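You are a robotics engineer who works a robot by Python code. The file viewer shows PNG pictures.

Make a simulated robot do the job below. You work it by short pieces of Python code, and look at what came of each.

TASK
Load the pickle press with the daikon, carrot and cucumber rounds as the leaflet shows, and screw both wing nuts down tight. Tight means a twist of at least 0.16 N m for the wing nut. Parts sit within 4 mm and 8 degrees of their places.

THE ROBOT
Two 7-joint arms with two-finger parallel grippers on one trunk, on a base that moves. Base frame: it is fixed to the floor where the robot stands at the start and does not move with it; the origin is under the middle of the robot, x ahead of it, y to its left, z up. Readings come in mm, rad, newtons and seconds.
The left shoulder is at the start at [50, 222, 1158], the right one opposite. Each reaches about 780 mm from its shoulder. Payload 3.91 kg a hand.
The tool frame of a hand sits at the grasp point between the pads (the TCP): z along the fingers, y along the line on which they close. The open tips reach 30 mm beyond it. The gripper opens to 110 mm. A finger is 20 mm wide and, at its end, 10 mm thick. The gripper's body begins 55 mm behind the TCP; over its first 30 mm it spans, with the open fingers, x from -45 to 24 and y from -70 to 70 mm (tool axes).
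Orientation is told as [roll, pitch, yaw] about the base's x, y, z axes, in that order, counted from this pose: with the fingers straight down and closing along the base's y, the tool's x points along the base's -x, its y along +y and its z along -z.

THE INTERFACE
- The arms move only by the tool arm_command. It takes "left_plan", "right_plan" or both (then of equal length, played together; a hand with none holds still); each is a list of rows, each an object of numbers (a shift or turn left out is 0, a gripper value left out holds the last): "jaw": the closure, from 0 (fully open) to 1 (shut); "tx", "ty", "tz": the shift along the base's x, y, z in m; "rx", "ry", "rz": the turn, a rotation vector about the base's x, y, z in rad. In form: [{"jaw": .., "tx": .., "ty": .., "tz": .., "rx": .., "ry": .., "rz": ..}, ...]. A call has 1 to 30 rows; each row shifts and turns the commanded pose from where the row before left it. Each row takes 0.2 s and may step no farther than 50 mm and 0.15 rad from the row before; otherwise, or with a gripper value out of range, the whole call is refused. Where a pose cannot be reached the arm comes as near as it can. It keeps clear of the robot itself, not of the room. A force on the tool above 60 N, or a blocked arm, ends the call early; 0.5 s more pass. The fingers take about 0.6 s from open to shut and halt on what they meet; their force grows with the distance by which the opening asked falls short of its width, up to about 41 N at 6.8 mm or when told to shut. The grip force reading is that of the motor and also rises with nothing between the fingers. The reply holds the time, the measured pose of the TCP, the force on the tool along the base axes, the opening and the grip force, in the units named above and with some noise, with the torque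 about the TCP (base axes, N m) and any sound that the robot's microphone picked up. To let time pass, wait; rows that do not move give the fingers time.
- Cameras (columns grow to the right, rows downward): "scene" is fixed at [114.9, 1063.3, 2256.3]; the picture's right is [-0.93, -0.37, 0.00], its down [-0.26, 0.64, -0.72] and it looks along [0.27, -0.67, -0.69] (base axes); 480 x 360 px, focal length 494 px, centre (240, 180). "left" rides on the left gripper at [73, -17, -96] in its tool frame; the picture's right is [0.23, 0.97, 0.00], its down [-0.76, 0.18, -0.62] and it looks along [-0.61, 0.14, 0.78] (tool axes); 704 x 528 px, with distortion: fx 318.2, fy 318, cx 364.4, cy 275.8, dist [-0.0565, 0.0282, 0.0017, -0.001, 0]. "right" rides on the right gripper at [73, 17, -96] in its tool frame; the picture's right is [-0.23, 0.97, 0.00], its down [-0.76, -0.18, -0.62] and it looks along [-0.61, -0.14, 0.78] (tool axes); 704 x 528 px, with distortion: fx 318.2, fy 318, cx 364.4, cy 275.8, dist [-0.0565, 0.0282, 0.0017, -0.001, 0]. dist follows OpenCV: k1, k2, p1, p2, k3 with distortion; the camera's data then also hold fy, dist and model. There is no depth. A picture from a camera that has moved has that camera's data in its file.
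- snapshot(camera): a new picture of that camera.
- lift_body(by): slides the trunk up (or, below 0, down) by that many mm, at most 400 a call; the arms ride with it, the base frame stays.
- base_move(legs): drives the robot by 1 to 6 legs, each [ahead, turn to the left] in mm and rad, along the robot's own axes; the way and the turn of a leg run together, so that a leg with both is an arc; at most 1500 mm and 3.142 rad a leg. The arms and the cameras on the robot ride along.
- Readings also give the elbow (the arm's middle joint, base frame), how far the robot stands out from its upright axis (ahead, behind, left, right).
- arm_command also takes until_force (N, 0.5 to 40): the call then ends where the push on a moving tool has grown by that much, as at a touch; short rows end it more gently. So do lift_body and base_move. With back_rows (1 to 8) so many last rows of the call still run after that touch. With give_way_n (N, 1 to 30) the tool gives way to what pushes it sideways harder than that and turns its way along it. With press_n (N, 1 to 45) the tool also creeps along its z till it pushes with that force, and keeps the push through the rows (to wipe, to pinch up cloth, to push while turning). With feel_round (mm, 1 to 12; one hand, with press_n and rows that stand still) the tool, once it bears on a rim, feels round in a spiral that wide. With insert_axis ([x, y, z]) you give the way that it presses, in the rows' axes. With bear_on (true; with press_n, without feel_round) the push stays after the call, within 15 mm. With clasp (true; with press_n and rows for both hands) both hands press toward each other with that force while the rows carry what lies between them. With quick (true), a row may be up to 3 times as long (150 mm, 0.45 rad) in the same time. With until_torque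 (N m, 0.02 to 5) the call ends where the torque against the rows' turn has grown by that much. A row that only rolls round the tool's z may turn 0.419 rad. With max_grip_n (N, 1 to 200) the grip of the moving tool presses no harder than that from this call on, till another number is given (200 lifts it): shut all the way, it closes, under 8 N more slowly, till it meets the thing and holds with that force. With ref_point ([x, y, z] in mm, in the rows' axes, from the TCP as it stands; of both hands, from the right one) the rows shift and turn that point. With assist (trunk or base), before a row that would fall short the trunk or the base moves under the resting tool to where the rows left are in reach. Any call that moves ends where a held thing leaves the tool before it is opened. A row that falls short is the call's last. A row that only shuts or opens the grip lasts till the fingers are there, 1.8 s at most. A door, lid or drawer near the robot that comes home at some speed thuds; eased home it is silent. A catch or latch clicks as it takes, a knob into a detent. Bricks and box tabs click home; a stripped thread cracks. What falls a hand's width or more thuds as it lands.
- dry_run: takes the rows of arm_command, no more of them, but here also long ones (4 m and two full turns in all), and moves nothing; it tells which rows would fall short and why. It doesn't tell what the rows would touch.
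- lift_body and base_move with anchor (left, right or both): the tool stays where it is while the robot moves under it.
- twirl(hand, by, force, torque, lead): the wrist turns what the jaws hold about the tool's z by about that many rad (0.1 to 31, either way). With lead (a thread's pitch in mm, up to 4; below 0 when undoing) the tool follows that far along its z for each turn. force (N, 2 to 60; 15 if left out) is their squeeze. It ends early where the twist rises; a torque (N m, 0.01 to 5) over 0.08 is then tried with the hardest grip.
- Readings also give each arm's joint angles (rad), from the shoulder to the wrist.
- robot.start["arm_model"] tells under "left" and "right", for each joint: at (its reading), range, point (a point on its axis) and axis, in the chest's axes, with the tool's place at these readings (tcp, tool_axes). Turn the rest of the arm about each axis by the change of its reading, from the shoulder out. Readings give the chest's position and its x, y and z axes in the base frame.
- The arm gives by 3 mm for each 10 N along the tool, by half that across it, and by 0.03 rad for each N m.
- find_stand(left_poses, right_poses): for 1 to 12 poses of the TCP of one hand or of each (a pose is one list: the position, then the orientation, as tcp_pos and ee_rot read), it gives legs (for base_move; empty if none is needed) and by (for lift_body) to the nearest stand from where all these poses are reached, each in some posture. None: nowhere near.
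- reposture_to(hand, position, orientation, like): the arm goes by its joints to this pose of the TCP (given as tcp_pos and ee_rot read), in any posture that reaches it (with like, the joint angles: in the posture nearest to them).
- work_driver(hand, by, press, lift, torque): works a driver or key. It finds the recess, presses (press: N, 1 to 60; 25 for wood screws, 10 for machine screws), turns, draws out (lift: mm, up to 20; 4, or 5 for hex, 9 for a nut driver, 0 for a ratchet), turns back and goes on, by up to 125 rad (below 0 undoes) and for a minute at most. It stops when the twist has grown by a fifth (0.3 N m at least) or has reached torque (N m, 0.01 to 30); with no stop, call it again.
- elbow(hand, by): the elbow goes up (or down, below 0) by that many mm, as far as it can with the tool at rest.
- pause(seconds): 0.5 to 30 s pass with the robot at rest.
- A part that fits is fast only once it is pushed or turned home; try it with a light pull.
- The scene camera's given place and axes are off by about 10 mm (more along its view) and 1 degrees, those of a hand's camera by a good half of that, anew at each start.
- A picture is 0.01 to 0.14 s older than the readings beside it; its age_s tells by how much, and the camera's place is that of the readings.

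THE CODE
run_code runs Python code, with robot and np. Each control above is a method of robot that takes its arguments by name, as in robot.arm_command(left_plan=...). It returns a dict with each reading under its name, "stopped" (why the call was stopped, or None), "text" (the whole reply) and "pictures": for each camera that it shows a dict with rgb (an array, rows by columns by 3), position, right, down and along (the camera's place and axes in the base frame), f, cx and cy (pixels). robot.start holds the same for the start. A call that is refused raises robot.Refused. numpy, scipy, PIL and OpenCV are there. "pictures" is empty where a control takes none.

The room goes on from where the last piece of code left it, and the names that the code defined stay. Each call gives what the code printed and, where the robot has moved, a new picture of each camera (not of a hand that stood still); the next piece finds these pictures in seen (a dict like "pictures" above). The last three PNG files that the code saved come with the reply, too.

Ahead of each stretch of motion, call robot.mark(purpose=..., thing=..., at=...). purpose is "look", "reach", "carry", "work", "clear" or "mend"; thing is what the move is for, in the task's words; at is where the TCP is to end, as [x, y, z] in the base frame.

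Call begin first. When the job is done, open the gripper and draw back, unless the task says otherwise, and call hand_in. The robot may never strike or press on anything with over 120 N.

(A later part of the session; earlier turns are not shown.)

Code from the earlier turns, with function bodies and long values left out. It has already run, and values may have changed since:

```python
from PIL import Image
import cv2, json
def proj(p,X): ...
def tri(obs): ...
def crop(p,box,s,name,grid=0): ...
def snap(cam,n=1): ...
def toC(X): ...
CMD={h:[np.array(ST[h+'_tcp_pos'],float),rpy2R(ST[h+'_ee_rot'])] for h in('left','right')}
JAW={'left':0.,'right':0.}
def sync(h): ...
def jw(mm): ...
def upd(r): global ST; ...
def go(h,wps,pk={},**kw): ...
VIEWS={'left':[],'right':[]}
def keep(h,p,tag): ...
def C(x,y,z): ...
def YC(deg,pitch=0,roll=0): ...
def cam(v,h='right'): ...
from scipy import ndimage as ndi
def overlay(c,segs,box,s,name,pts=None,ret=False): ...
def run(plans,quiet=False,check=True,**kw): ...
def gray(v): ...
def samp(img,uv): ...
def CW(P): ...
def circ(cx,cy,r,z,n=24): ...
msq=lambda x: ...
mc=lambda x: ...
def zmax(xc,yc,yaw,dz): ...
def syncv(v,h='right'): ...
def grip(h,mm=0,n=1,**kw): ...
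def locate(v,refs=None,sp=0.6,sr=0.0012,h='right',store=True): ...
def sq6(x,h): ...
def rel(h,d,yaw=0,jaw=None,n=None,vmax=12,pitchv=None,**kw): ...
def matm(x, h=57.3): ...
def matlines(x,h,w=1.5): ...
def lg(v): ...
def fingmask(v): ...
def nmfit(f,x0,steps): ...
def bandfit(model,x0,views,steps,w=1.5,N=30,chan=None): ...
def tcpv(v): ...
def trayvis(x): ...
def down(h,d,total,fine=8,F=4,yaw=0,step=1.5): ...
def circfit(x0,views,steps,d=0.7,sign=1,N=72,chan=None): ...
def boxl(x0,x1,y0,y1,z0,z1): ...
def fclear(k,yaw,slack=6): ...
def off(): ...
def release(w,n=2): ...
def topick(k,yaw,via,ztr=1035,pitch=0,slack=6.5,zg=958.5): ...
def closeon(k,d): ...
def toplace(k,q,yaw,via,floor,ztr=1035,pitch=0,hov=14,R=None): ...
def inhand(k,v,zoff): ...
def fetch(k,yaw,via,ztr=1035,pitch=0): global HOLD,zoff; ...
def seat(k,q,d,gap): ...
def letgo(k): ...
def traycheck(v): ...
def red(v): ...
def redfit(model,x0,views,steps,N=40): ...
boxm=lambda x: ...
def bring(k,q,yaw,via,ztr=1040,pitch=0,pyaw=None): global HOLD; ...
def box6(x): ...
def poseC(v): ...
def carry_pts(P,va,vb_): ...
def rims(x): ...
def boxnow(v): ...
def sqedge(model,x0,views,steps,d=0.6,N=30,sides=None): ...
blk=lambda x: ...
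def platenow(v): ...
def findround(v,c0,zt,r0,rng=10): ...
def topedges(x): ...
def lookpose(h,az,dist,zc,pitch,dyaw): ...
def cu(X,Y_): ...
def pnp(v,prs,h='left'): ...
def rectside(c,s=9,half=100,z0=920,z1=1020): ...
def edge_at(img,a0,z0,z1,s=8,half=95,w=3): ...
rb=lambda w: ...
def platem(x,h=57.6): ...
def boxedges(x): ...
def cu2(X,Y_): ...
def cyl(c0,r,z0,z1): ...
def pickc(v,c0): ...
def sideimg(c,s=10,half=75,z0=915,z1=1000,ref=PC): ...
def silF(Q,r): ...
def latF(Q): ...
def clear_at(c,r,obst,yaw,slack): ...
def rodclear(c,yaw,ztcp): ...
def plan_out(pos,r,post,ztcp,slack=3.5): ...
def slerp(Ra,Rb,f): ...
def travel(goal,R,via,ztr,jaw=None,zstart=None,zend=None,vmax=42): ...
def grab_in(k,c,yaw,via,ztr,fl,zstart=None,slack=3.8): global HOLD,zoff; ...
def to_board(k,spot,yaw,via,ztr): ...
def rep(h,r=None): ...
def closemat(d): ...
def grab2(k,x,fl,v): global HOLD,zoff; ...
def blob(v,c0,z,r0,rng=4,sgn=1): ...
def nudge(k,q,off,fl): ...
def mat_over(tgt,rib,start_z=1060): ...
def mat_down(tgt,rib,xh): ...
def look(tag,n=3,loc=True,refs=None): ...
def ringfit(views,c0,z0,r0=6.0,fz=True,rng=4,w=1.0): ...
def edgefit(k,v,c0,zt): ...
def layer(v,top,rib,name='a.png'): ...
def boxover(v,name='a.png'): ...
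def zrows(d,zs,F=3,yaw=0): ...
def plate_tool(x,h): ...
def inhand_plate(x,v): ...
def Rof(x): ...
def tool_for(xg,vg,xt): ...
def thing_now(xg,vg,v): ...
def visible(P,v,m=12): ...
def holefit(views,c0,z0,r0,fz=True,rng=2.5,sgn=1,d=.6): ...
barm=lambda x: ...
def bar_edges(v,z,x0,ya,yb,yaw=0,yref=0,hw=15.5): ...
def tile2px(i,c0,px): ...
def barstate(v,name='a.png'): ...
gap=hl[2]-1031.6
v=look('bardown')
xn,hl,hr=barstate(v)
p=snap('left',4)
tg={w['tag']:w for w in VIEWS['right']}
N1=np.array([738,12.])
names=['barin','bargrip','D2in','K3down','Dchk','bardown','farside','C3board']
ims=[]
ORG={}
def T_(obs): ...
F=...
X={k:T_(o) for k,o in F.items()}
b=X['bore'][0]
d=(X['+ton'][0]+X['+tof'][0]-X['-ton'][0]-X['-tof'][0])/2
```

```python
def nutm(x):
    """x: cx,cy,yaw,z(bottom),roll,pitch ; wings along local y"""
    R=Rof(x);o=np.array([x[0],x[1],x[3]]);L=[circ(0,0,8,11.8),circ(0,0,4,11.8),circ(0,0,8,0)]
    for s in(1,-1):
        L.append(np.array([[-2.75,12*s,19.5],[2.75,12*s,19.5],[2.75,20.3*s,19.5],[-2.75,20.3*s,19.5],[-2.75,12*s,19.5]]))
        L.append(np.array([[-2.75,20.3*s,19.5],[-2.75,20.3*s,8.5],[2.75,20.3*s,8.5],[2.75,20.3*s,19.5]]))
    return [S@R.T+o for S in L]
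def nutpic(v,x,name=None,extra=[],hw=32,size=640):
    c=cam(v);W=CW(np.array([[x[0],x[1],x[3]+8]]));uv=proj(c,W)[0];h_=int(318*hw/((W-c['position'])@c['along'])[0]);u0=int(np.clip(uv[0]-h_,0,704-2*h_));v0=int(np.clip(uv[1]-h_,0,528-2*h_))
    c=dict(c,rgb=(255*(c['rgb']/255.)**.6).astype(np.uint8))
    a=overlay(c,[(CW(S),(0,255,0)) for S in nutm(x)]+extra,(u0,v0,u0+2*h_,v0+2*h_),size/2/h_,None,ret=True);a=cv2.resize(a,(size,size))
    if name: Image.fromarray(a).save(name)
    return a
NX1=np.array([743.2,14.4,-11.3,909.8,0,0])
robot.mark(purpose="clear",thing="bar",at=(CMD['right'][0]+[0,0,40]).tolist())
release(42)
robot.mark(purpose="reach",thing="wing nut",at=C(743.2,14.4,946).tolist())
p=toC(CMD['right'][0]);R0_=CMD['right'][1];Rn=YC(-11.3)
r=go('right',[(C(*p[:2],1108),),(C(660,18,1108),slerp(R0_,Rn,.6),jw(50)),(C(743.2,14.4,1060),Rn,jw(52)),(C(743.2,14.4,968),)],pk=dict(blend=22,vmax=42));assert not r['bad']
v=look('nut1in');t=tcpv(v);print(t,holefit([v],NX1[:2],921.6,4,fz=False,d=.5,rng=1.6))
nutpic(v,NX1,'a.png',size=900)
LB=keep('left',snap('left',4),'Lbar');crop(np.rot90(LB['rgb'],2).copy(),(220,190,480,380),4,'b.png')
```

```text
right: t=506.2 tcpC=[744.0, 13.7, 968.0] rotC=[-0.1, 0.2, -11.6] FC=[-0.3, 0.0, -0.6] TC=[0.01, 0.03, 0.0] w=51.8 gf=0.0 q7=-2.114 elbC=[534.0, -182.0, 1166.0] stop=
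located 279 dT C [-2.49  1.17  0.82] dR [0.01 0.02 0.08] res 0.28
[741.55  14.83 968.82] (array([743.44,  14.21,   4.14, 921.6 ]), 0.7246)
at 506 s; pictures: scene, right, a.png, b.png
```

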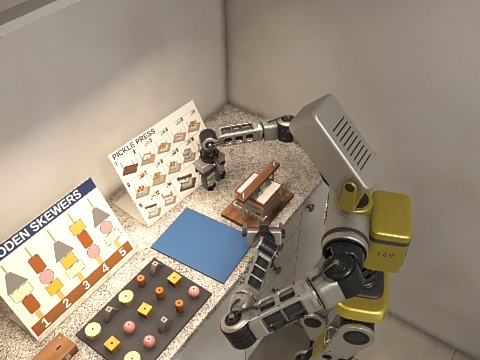

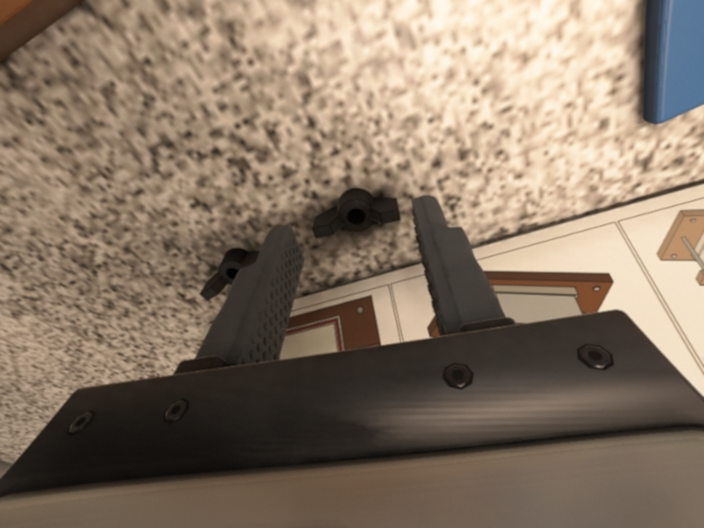

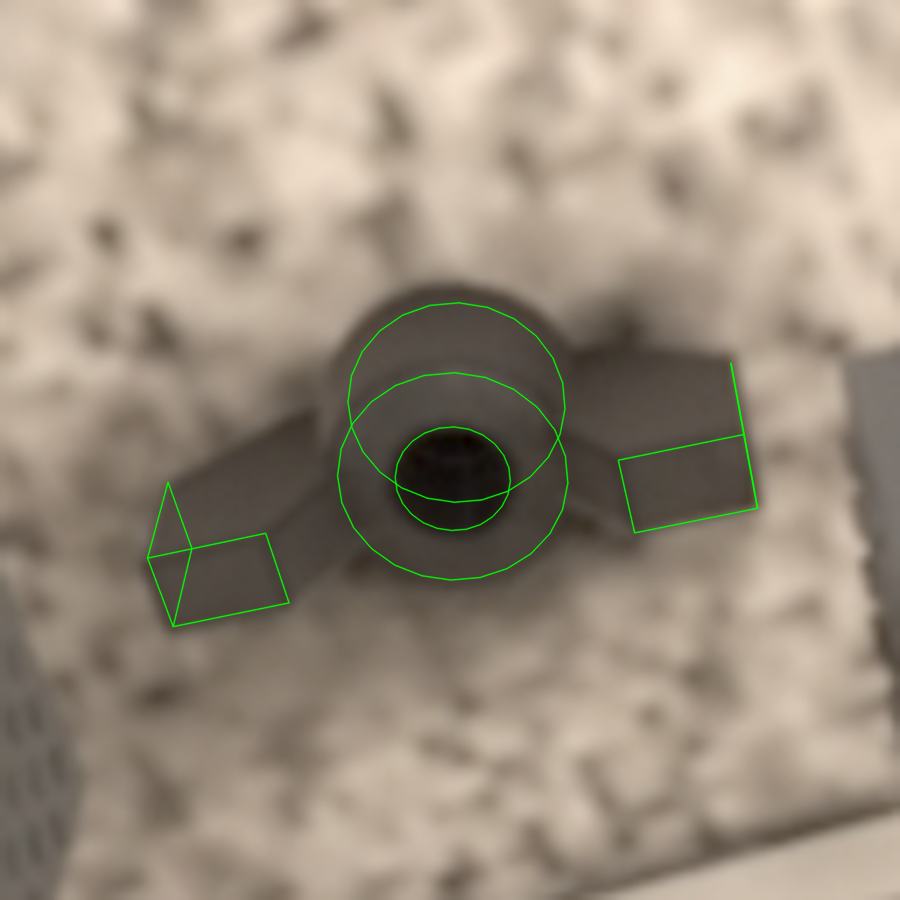

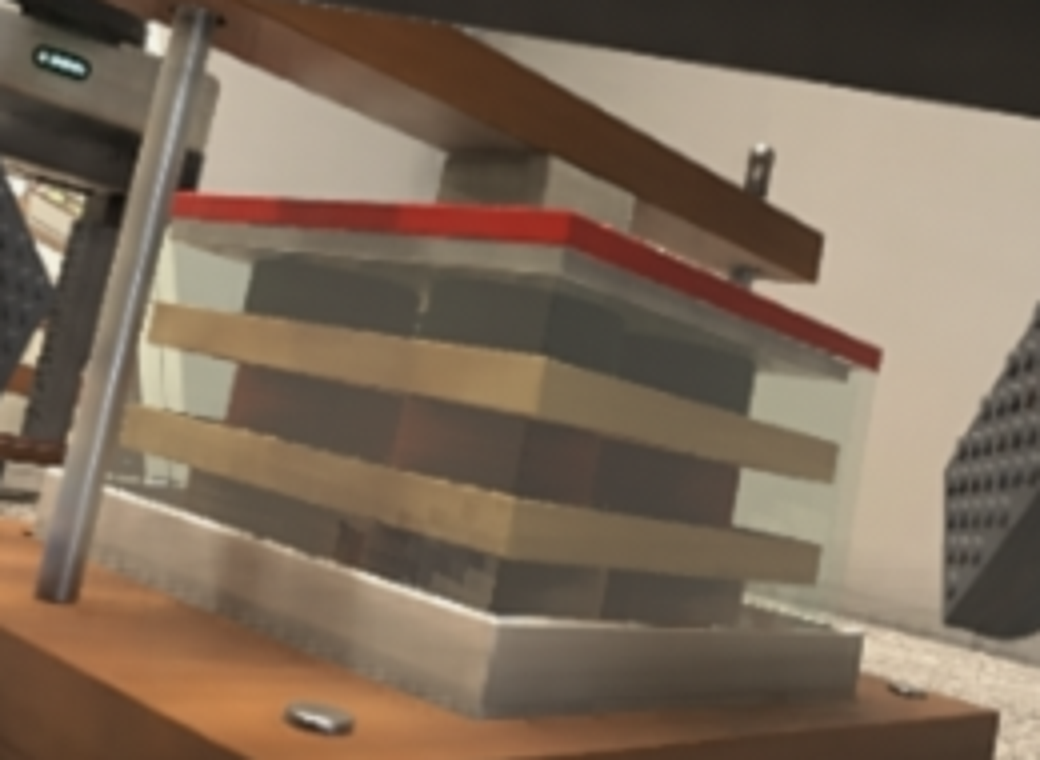

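```python
syncv(v);p,R=CMD['right'];NX1[:2]=[743.4,14.25];g=C(*NX1[:2],944.8);Rn=YC(-11.3)
r=run({'right':[(p+(g-p)*[1,1,.4],Rn,jw(51)),(p+(g-p)*[1,1,.85],Rn,jw(49)),(g,Rn,jw(47))]},quiet=True);assert not r['bad']
r=grip('right',35.5,n=1);
if r['right_finger_force']<15: r=grip('right',35.5)
vn=look('nut1grip');t=tcpv(vn);syncv(vn);x,s_=holefit([vn],NX1[:2],921.6,4,fz=False,d=.5,rng=1.6);print(t,x,s_)
NG=NX1.copy();NG[:2]=x[:2];tt,Rt_=poseC(vn);print('nut in tool',Rt_.T@(np.array([NG[0],NG[1],NG[3]])-tt),'tool axis',np.degrees(Rt_[:2,2]))
nutpic(vn,NG,'a.png',size=900)
print([l for l in r['text'].split('\n') if 'allow' in l])
```

```text
right: t=508.1 tcpC=[746.0, 14.7, 945.7] rotC=[0.3, 0.1, -10.9] FC=[-0.4, -0.5, 0.5] TC=[0.02, -0.01, -0.01] w=41.0 gf=32.2 q7=-2.136 elbC=[535.0, -183.0, 1160.0] stop=
located 146 dT C [-2.32  0.2  -0.4 ] dR [-0.01 -0.03 -0.04] res 0.32
[743.73  14.95 945.3 ] [744.08  14.55   4.27 921.6 ] 0.7783
nut in tool [-0.43 -0.51 35.5 ] tool axis [0.03 0.29]
["right joints allow a turn about the tool's z of: [5.061, -0.873]"]
at 508 s; pictures: scene, right, a.png
```

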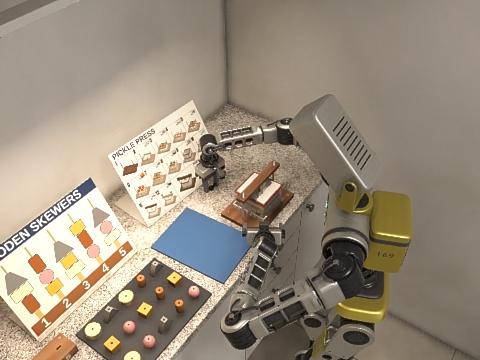

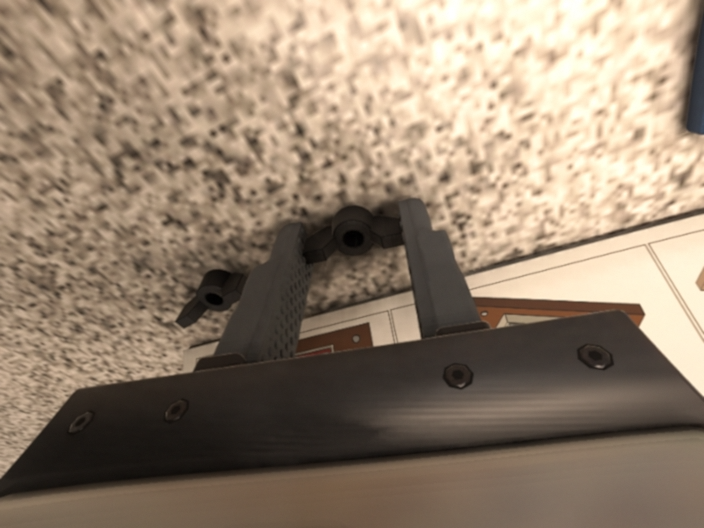

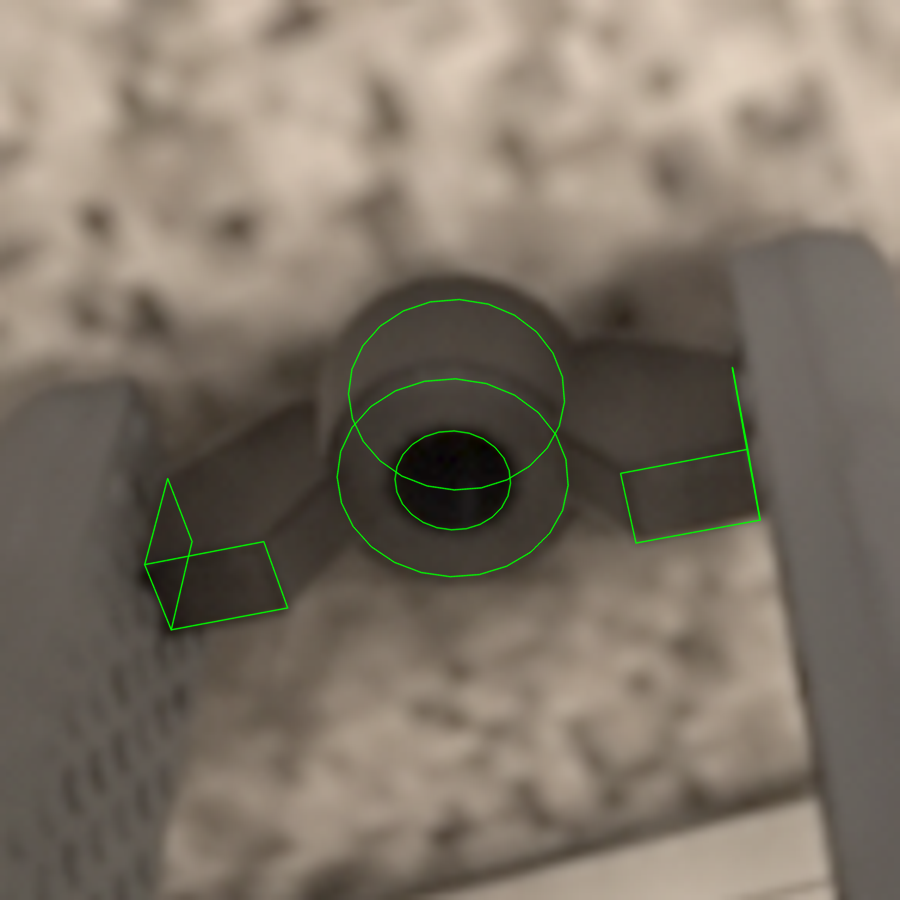

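```python
RL=np.array([544.25,89.1,1069.])
NG[:2]-=0.3*np.array([np.cos(np.radians(-11)),np.sin(np.radians(-11))])
def nut_over(rod,yaw,via,hov=7):
    pt,Rt_=tool_for(NG,vn,[rod[0],rod[1],yaw,rod[2],0,0]);g=toC(pt);print('goal',g)
    robot.mark(purpose="carry",thing="wing nut",at=pt.tolist())
    t=tcpv(vn);R0_=CMD['right'][1]
    r=go('right',[(C(*t[:2],1030),),(C(*via,1135),slerp(R0_,Rt_,.4)),(C(g[0],g[1],1137),Rt_),(C(g[0],g[1],g[2]+hov),)],pk=dict(blend=22,vmax=40));assert not r['bad']
    print([l for l in r['text'].split('\n') if 'allow' in l])
def nut_state(tag,rod,name='a.png'):
    v=look(tag);xn=thing_now(NG,vn,v);x,s_=holefit([v],xn[:2],xn[3]+11.8,4.2,fz=False,d=.5,rng=1.6)
    print('nut',xn,'bore fit',x[:2]-xn[:2],s_,'| nut-rod',xn[:2]-rod[:2],'gap',xn[3]-rod[2])
    nutpic(v,xn,name,extra=[(CW(circ(*rod[:2],r_,z_)),(0,0,255)) for r_,z_ in((3,rod[2]),(4,rod[2]-1),(4,1047.8))],hw=40,size=900)
    return v,xn
nut_over(RL,65,(650,55))
v,xn=nut_state('nut1over',RL)
```

```text
goal [ 543.9    89.13 1104.5 ]
right: t=511.3 tcpC=[544.4, 87.4, 1109.4] rotC=[-0.1, -0.3, 65.2] FC=[1.3, 0.3, -0.2] TC=[-0.02, 0.01, -0.01] w=40.7 gf=31.9 q7=-2.681 elbC=[535.0, -193.0, 1234.0] stop=
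["right joints allow a turn about the tool's z of: [5.76, -0.349]"]
located 419 dT C [-0.46 -0.03 -0.31] dR [-0.06  0.02  0.02] res 0.25
nut [ 544.59   87.42   64.85 1073.59   -0.37   -0.25] bore fit [0.55 0.68] 0.7165 | nut-rod [ 0.34 -1.68] gap 4.589804379721045
at 511 s; pictures: scene, right, a.png
```

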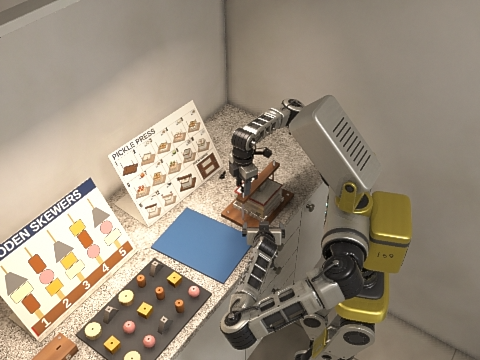

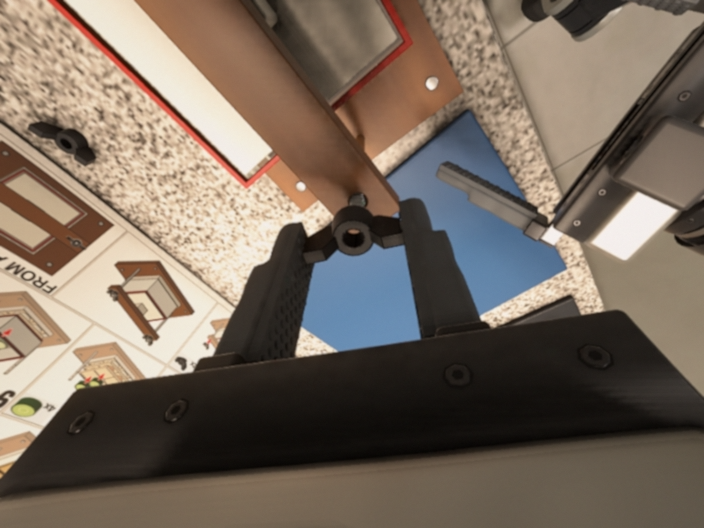

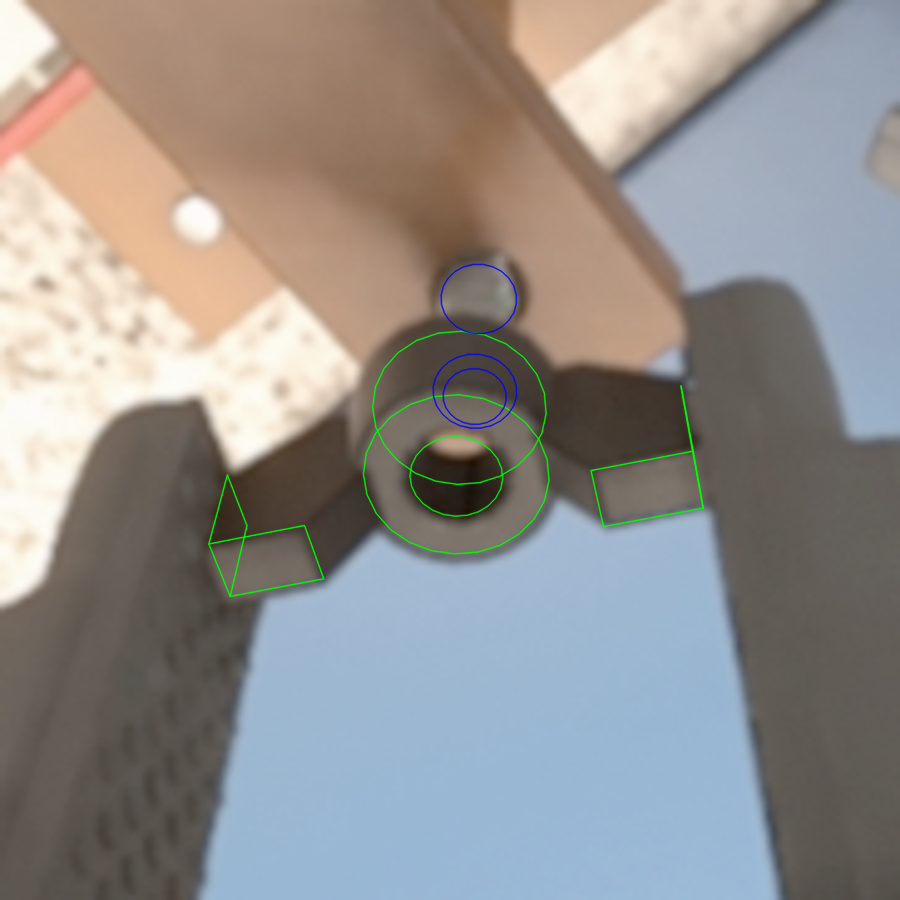

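```python
r=zrows((-0.35,1.6),[0.3,1.5,3,4,5,6,7,8,9,10],F=3)
v,xn=nut_state('nut1touch',RL)
```

```text
right: t=513.7 tcpC=[544.5, 90.1, 1099.0] rotC=[-0.1, -0.2, 65.2] FC=[-0.2, -0.1, 0.7] TC=[-0.02, 0.01, 0.0] w=40.7 gf=32.1 q7=-2.679 elbC=[533.0, -195.0, 1230.0] stop=
located 383 dT C [-0.66 -1.03  0.68] dR [-0.05  0.02  0.05] res 0.23
nut [ 544.44   89.05   64.88 1064.18   -0.36   -0.14] bore fit [0.03 0.18] 0.8107 | nut-rod [ 0.19 -0.05] gap -4.822488148805633
at 514 s; pictures: scene, right, a.png
```

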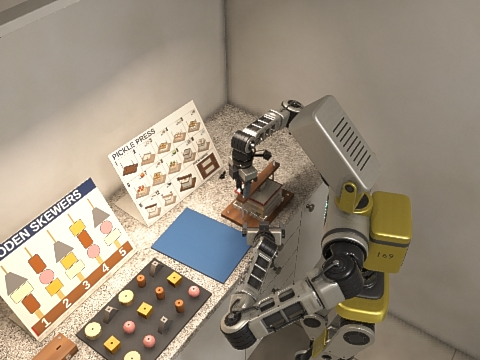

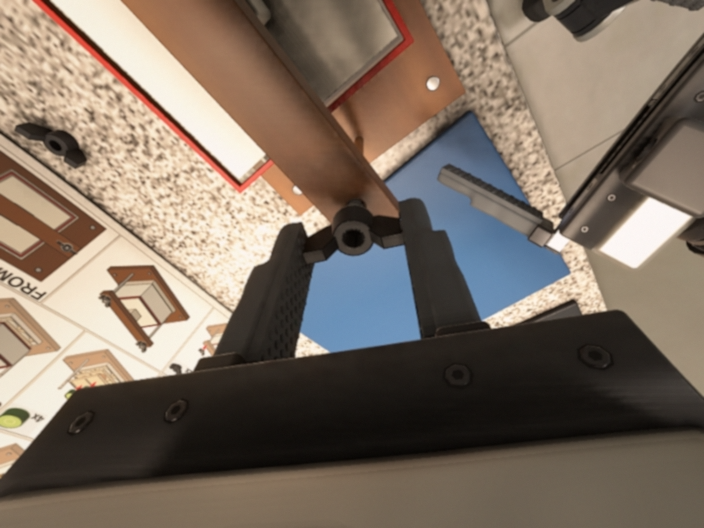

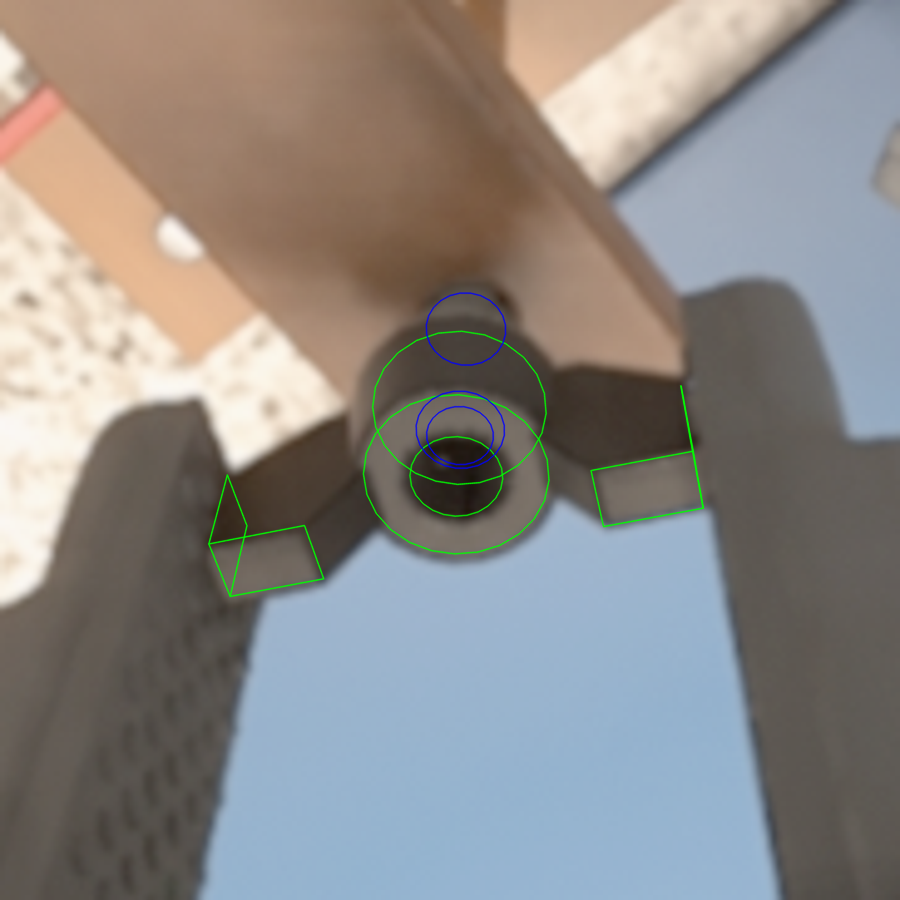

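```python
r=zrows((0,0),list(np.arange(1,14.1,1.0)),F=3)
v,xn=nut_state('nut1touch2',RL);print(r['text'][-400:])
```

```text
right: t=516.7 tcpC=[543.4, 90.5, 1088.2] rotC=[0.1, -0.3, 65.2] FC=[1.3, 2.7, -0.5] TC=[0.06, 0.08, 0.01] w=40.7 gf=32.3 q7=-2.681 elbC=[531.0, -193.0, 1225.0] stop=stopped in row 13 (right hand): the force on the tool changed by as much as
located 340 dT C [ 0.61 -0.95  0.37] dR [-0.08  0.02  0.03] res 0.24
nut [ 544.57   89.56   64.86 1053.07   -0.26   -0.23] bore fit [ 3.7 -1.9] 0.5998 | nut-rod [0.32 0.46] gap -15.925055740224707
.0, 32.0]
robot x, y, heading: [134.9, 59.2, 0.164]
stands out: [450.0, 293.0, 418.0, 481.0]
chest position: [135.3, 57.8, 1208.2]
chest axes: [[0.9867, 0.1624, -0.0001], [-0.1624, 0.9867, -0.0003], [0.0001, 0.0003, 1.0]]
stops so far: 2
stopped in row 13 (right hand): the force on the tool changed by as much as was asked; the commanded pose now lies on the row's line, as far along as the tool got
at 517 s; pictures: scene, right, a.png
```

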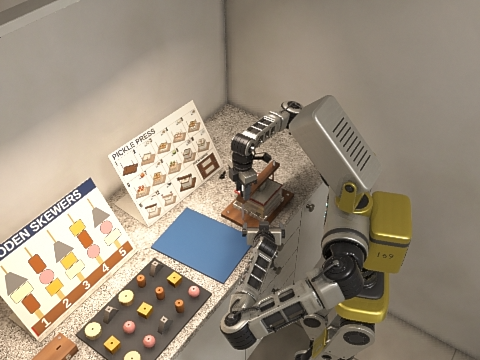

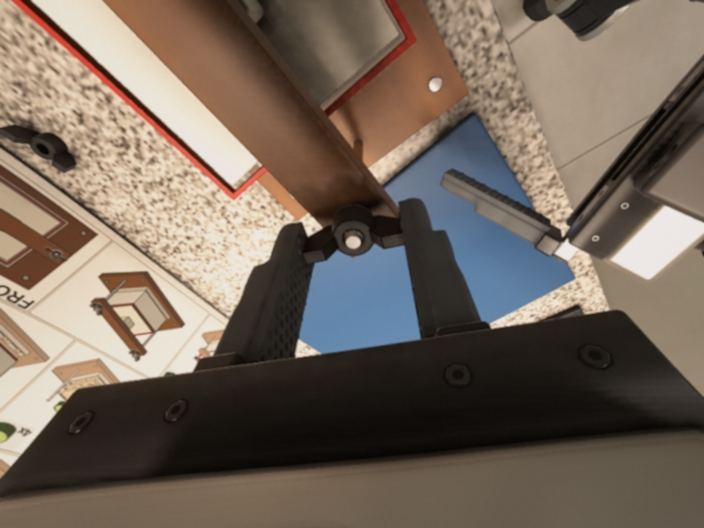

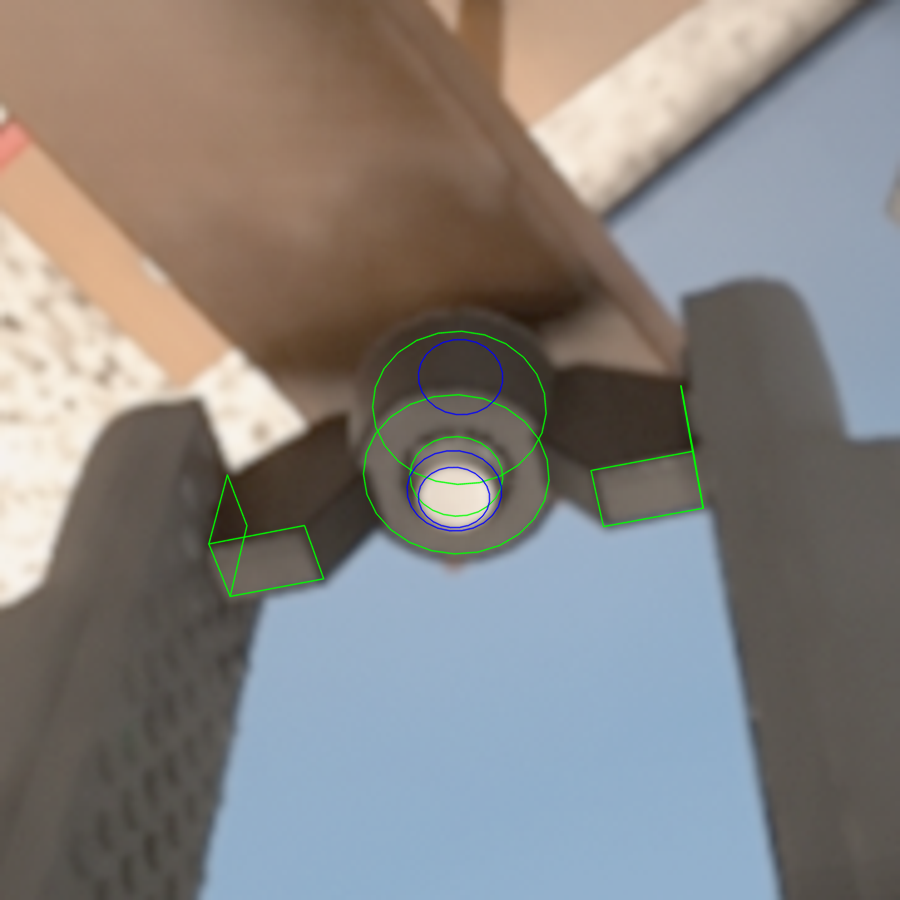

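```python
robot.mark(purpose="work",thing="wing nut",at=C(RL[0],RL[1],1083).tolist())
JG=jw(35.5);JO=jw(50)
def raw(rows,**kw):
    t=robot.dry_run(right_plan=rows)['text']
    if 'every row is in reach' not in t: raise RuntimeError(t)
    r=upd(robot.arm_command(right_plan=rows,**kw));sync('right')
    js=[w['jaw'] for w in rows if 'jaw' in w]
    if js: JAW['right']=js[-1]
    rep('right');return r
rows=[dict(jaw=JG)]*2+[dict(rz=-0.15),dict(rz=-0.25)]+[dict(rz=-0.35)]*13+[dict(rz=-0.2)]+[dict(rz=0.)]*2
r=raw(rows,press_n=4,until_torque=0.15)
v=look('nut1turn');print(tcpv(v),'nut bottom',tcpv(v)[2]-35.5);xn=thing_now(NG,vn,v)
nutpic(v,xn,'a.png',extra=[(CW(circ(*RL[:2],r_,z_)),(0,0,255)) for r_,z_ in((3,RL[2]),(4,RL[2]-1))],hw=40,size=900);print(xn)
```

```text
right: t=521.0 tcpC=[543.3, 89.2, 1088.2] rotC=[0.1, -0.3, 130.1] FC=[-3.4, -0.1, 1.6] TC=[0.0, -0.02, -0.01] w=40.7 gf=32.4 q7=2.461 elbC=[532.0, -194.0, 1238.0] stop=
located 226 dT C [ 0.26 -0.07 -0.63] dR [-0.01  0.06 -0.  ] res 0.34
[ 543.54   89.15 1087.57] nut bottom 1052.0703130698162
[ 543.67   89.68  129.8  1052.07   -0.17   -0.33]
at 521 s; pictures: scene, right, a.png
```

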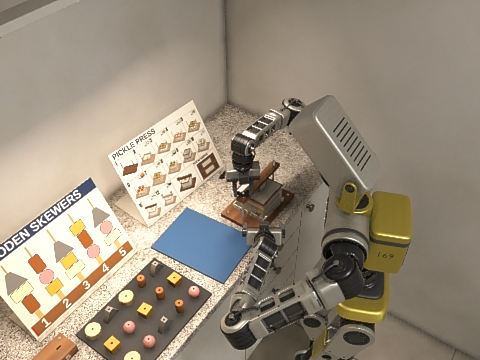

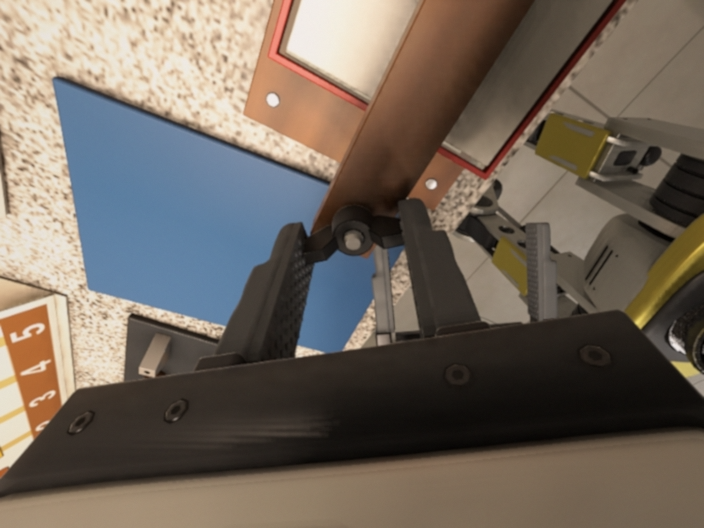

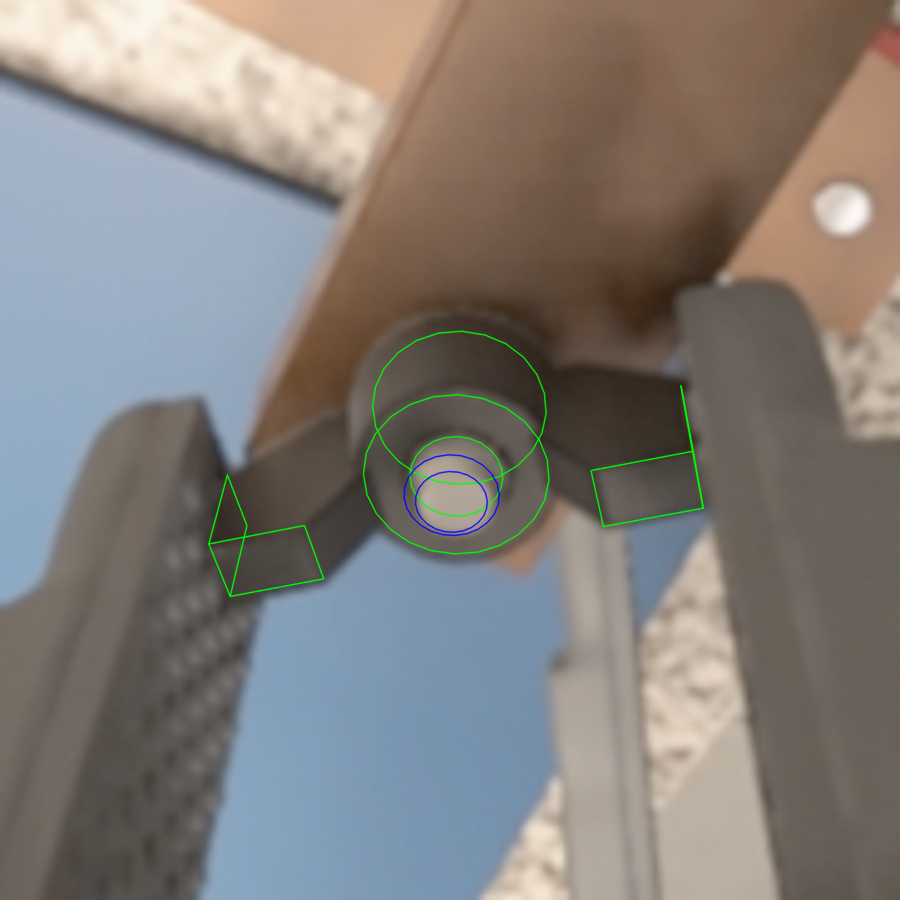

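```python
PROF=np.array([.2]+[.392]*7+[.2]);PROF*=np.pi/PROF.sum()
def cycle(ut=0.1,jg=JG,d=(0,0),first=True,prof=PROF):
    dd=C(d[0],d[1],0)/1000
    rows=[dict(jaw=JO)]+[dict(rz=float(a),tx=float(dd[0]/9),ty=float(dd[1]/9)) for a in PROF]+[dict(jaw=jg)]+[dict(rz=float(-a),tz=float(-0.00125*a/2/np.pi)) for a in prof]
    return raw(rows,until_torque=ut)
def left_bar(tag=None):
    w=keep('left',snap('left',4),tag or 'L');return w
r=cycle(d=(-.2,0))
v=look('n1s1');print(tcpv(v),'nut bottom',tcpv(v)[2]-35.5);xn=thing_now(NG,vn,v)
nutpic(v,xn,'a.png',extra=[(CW(circ(*RL[:2],r_,z_)),(0,0,255)) for r_,z_ in((3,RL[2]),(4,RL[2]-1))],hw=40,size=900);print(xn)
```

```text
right: t=526.8 tcpC=[543.5, 90.5, 1084.9] rotC=[-0.1, -0.4, 130.4] FC=[-4.3, 1.2, -0.4] TC=[0.25, 0.02, 0.0] w=40.7 gf=31.8 q7=2.457 elbC=[528.0, -198.0, 1232.0] stop=
located 224 dT C [-0.16 -1.19  0.44] dR [-0.05 -0.    0.11] res 0.37
[ 543.33   89.31 1085.34] nut bottom 1049.841231034847
[ 543.53   89.94  130.2  1049.84   -0.38   -0.38]
at 527 s; pictures: scene, a.png
```

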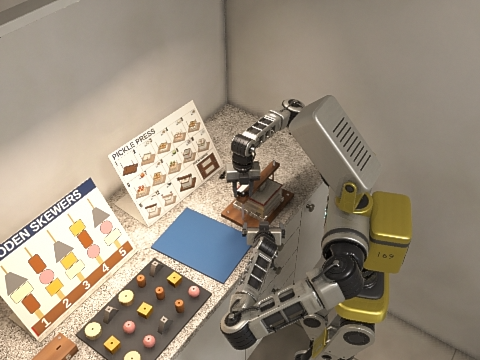

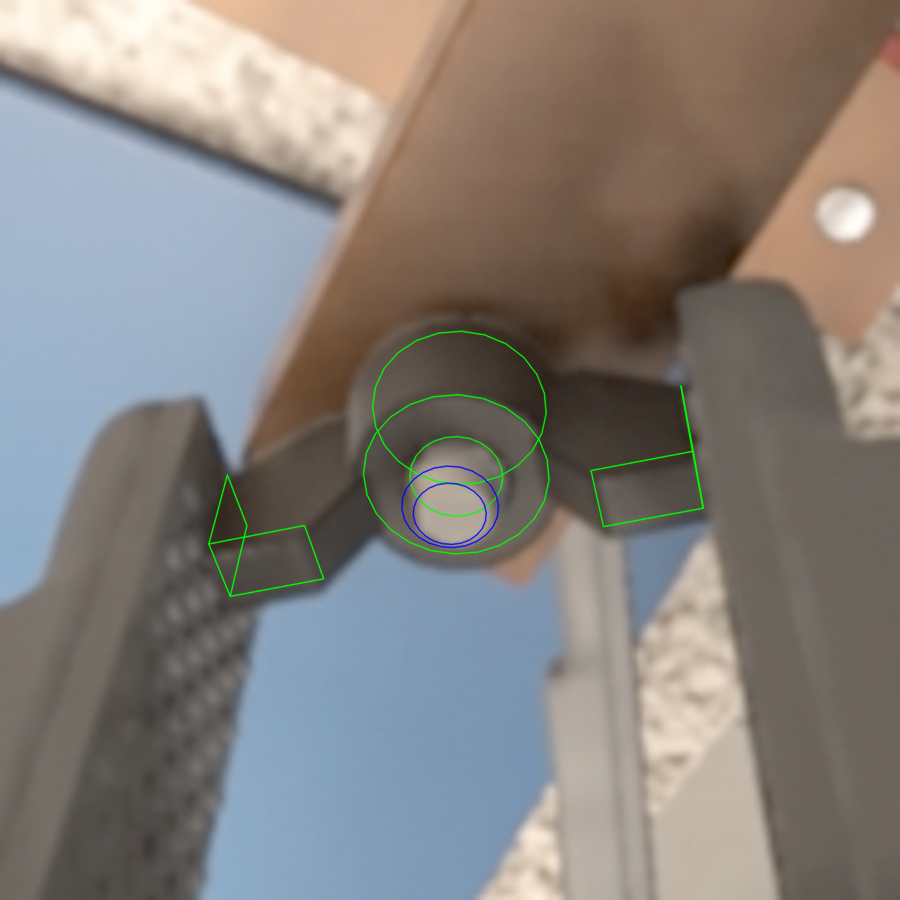

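```python
def cycle(ut=0.1,jg=JG,d=(0,0,0),prof=PROF,back=PROF):
    dd=C(*d)/1000;n=len(back)
    rows=[dict(jaw=JO)]+[dict(rz=float(a),tx=float(dd[0]/n),ty=float(dd[1]/n),tz=float(dd[2]/n)) for a in back]+[dict(jaw=jg)]+[dict(rz=float(-a),tz=float(-0.00125*a/2/np.pi)) for a in prof]
    return raw(rows,until_torque=ut)
def barshift(w,w0):
    """vertical shift (px) of the bar's right end against the box corner, in the left camera"""
    g=lambda v_:np.rot90(v_['rgb'].astype(np.float32).mean(2),2).copy()
    a,b=g(w0),g(w);out=[]
    for box in ((405,238,432,265),(415,268,450,292),(330,225,352,243)):
        x0,y0,x1,y1=box;M=np.eye(2,3,dtype=np.float32)
        try: cv2.findTransformECC(a[y0:y1,x0:x1],b[y0:y1,x0:x1],M,cv2.MOTION_TRANSLATION,(3,100,1e-6),None,1)
        except Exception as e: M[:,2]=np.nan
        out.append(M[:,2].round(2).tolist())
    return out
for i in range(4):
    r=cycle(d=(-.3 if i==0 else 0,0,.3))
    if r['stopped']: break
w=left_bar('Ln1');print('bar end, box corner, block:',barshift(w,LB))
v=look('n1s5');print(tcpv(v));xn=thing_now(NG,vn,v)
zb=1053.07-1.25*(295/360+2.5);xn[:2]=RL[:2];xn[3]=zb;print('expected bottom',zb)
nutpic(v,xn,'a.png',extra=[(CW(circ(*RL[:2],r_,z_)),(0,0,255)) for r_,z_ in((3,RL[2]),(4,RL[2]-1))],hw=40,size=900)
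crop(np.rot90(w['rgb'],2).copy(),(220,170,480,380),4,'b.png')
```

```text
right: t=532.2 tcpC=[543.8, 89.6, 1083.8] rotC=[-0.2, -0.2, 130.4] FC=[-3.8, 0.7, -0.3] TC=[0.01, 0.0, 0.03] w=40.7 gf=32.3 q7=2.459 elbC=[533.0, -198.0, 1233.0] stop=
right: t=537.4 tcpC=[543.7, 90.2, 1082.7] rotC=[0.1, -0.5, 130.3] FC=[-2.2, 0.8, 0.2] TC=[-0.01, -0.03, 0.02] w=40.7 gf=32.0 q7=2.461 elbC=[532.0, -196.0, 1228.0] stop=
right: t=542.6 tcpC=[544.3, 89.3, 1083.2] rotC=[-0.1, -0.5, 130.2] FC=[-2.7, 0.5, -0.2] TC=[0.09, -0.06, 0.04] w=40.7 gf=32.0 q7=2.461 elbC=[531.0, -198.0, 1228.0] stop=
right: t=547.8 tcpC=[544.2, 90.4, 1082.6] rotC=[-0.2, -0.2, 130.3] FC=[-1.6, 1.8, -0.2] TC=[-0.09, 0.02, 0.03] w=40.7 gf=31.3 q7=2.461 elbC=[532.0, -197.0, 1225.0] stop=
bar end, box corner, block: [[0.029999999329447746, 0.20000000298023224], [0.009999999776482582, 0.20000000298023224], [0.4300000071525574, -0.25]]
located 210 dT C [-0.57 -1.58 -0.48] dR [-0.05  0.06  0.14] res 0.34
[ 543.67   88.78 1082.12]
expected bottom 1048.9206944444443
at 548 s; pictures: scene, right, a.png, b.png
```

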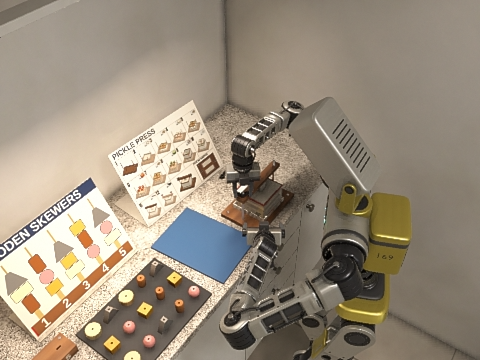

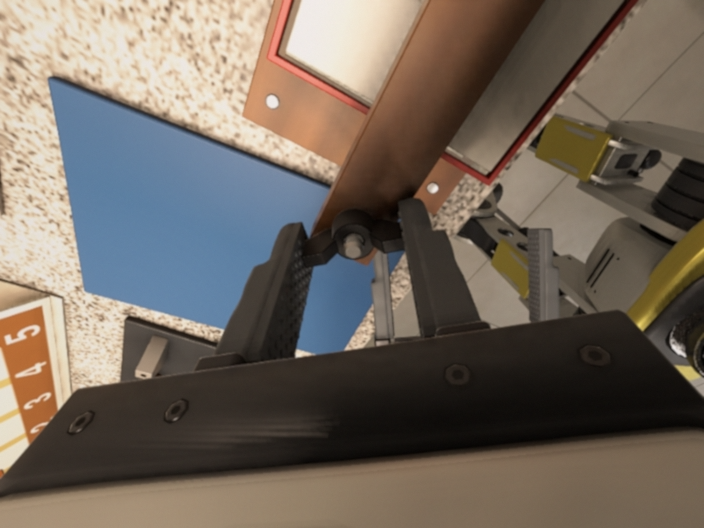

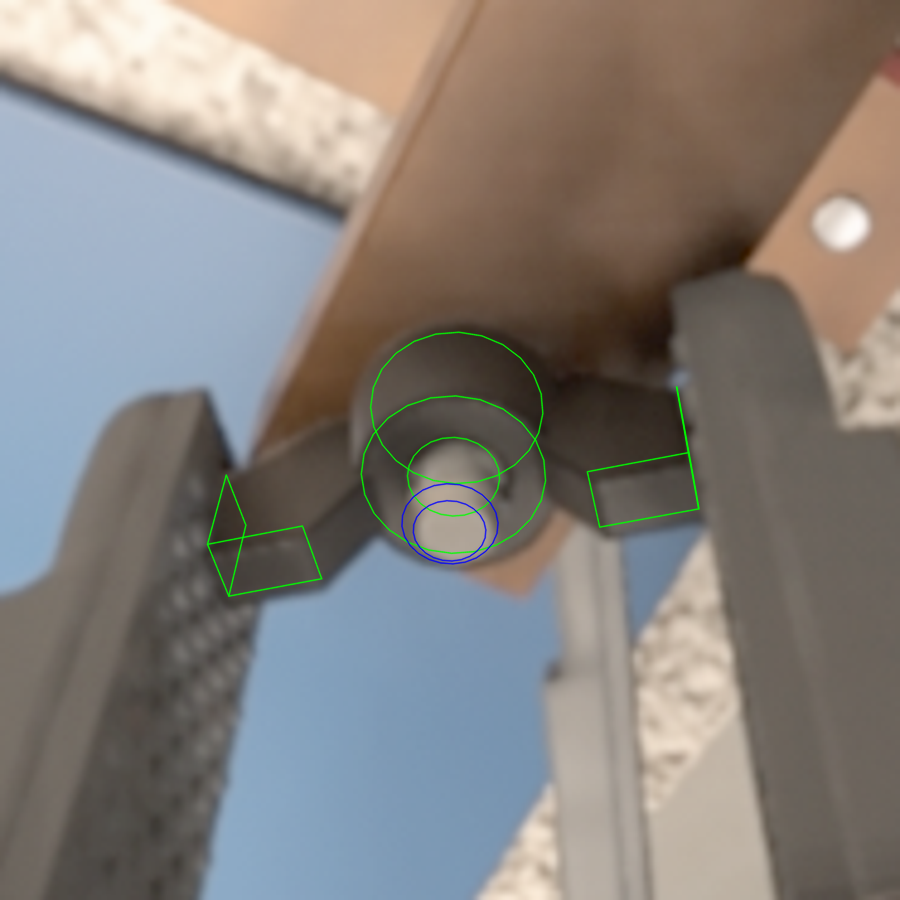

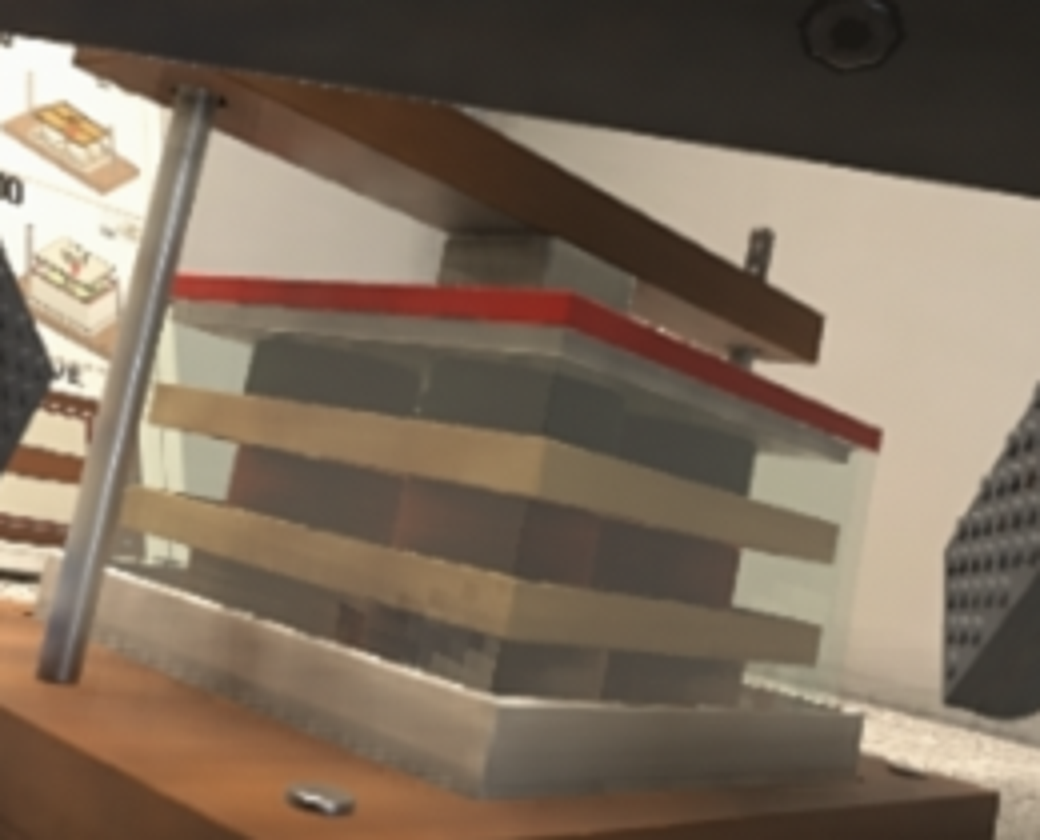

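```python
def nut_z(v,rod,z0,yaw=None):
    x,s_=holefit([v],rod[:2],rod[2],3.0,fz=False,sgn=-1,d=.4,rng=1.6)
    t,Rt=poseC(v);ty=Rt[:,1].copy();ty[2]=0;ty/=np.linalg.norm(ty);tx=np.array([-ty[1],ty[0],0]);tx*=np.sign(tx@Rt[:,0])
    c=cam(v);zs=np.arange(z0-5,z0+5,.05);res=[]
    for s in(1,-1):
        g=0
        for y_ in np.arange(13.5,18.1,.5):
            P=np.array([x[0],x[1],19.5])+s*y_*ty-2.75*tx+zs[:,None]*[0,0,1];g=g+samp(v['rgb'].astype(float).mean(2),proj(c,CW(P)))
        e=ndi.gaussian_filter1d(g,10,order=1);res.append(zs[e.argmax()])
    return np.round(res,2),np.mean(res).round(2),(x[:2]-rod[:2]).round(2),s_
tg={w['tag']:w for w in VIEWS['right']}
for n,z0 in(('nut1touch2',1053),('nut1turn',1052),('n1s1',1051.4),('n1s5',1049.5)): print(n,nut_z(tg[n],RL,z0))
```

```text
nut1touch2 (array([1054.6, 1055.1]), np.float64(1054.85), array([-0.22,  0.07]), 0.7317)
nut1turn (array([1053.65, 1053.95]), np.float64(1053.8), array([-0.39, -0.04]), 0.4578)
n1s1 (array([1053.3, 1053.2]), np.float64(1053.25), array([-0.4 , -0.08]), 0.4563)
n1s5 (array([1051. , 1050.5]), np.float64(1050.75), array([-0.44, -0.17]), 0.4013)
at 548 s; pictures: none, as the robot has not moved
```

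```python
SLOW=np.full(15,np.pi/15)
r=cycle(ut=0.09,jg=jw(39.0),d=(0,0,1.0),prof=SLOW)
w=left_bar('Ln1b');print('bar end, box corner, block:',barshift(w,LB))
v=look('n1s6');print(tcpv(v),nut_z(v,RL,1050))
print(r['text'][-300:])
```

```text
right: t=554.2 tcpC=[544.7, 90.3, 1082.7] rotC=[0.1, -0.3, 130.0] FC=[-1.2, 1.5, -0.2] TC=[-0.01, -0.06, 0.07] w=41.2 gf=12.2 q7=2.464 elbC=[531.0, -195.0, 1230.0] stop=
bar end, box corner, block: [[0.07999999821186066, 0.029999999329447746], [0.10000000149011612, -0.009999999776482582], [0.38999998569488525, -0.7099999785423279]]
located 203 dT C [-0.59 -1.71  0.19] dR [-0.04 -0.02  0.18] res 0.34
[ 544.09   88.56 1082.89] (array([1050.75, 1050.25]), np.float64(1050.5), array([-0.25, -0.23]), 0.3621)
ool's z of: [0.524, -5.411]
trunk travel left (down, up): [-446.0, 36.0]
robot x, y, heading: [134.9, 59.2, 0.164]
stands out: [454.0, 293.0, 418.0, 481.0]
chest position: [135.7, 59.7, 1205.1]
chest axes: [[0.9867, 0.1624, -0.0001], [-0.1624, 0.9867, -0.0003], [0.0001, 0.0003, 1.0]]
stops so far: 2
at 554 s; pictures: scene
```

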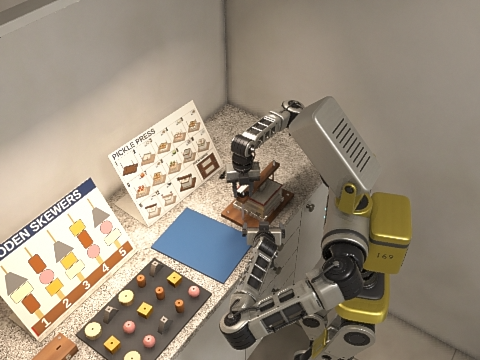

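```python
r=robot.snapshot(camera='right');print([k for k in r.keys()]);print(r['text'][:300])
def tq(n=6):
    T=[];F=[]
    for i in range(n):
        r=robot.snapshot(camera='right')
        if 'right_ft_torque' not in r: return None
        T.append(toC(r['right_ft_torque']));F.append(toC(r['right_force']))
    return np.mean(T,0).round(3),np.std(T,0).round(3),np.mean(F,0).round(2)
print(tq())
xn=thing_now(NG,vn,v);xn[:2]=RL[:2];xn[3]=1048.3
nutpic(v,xn,'a.png',hw=40,size=900)
```

```text
['stopped', 'text', 'taken', 'pictures']
taken
None
at 554 s; pictures: a.png
```

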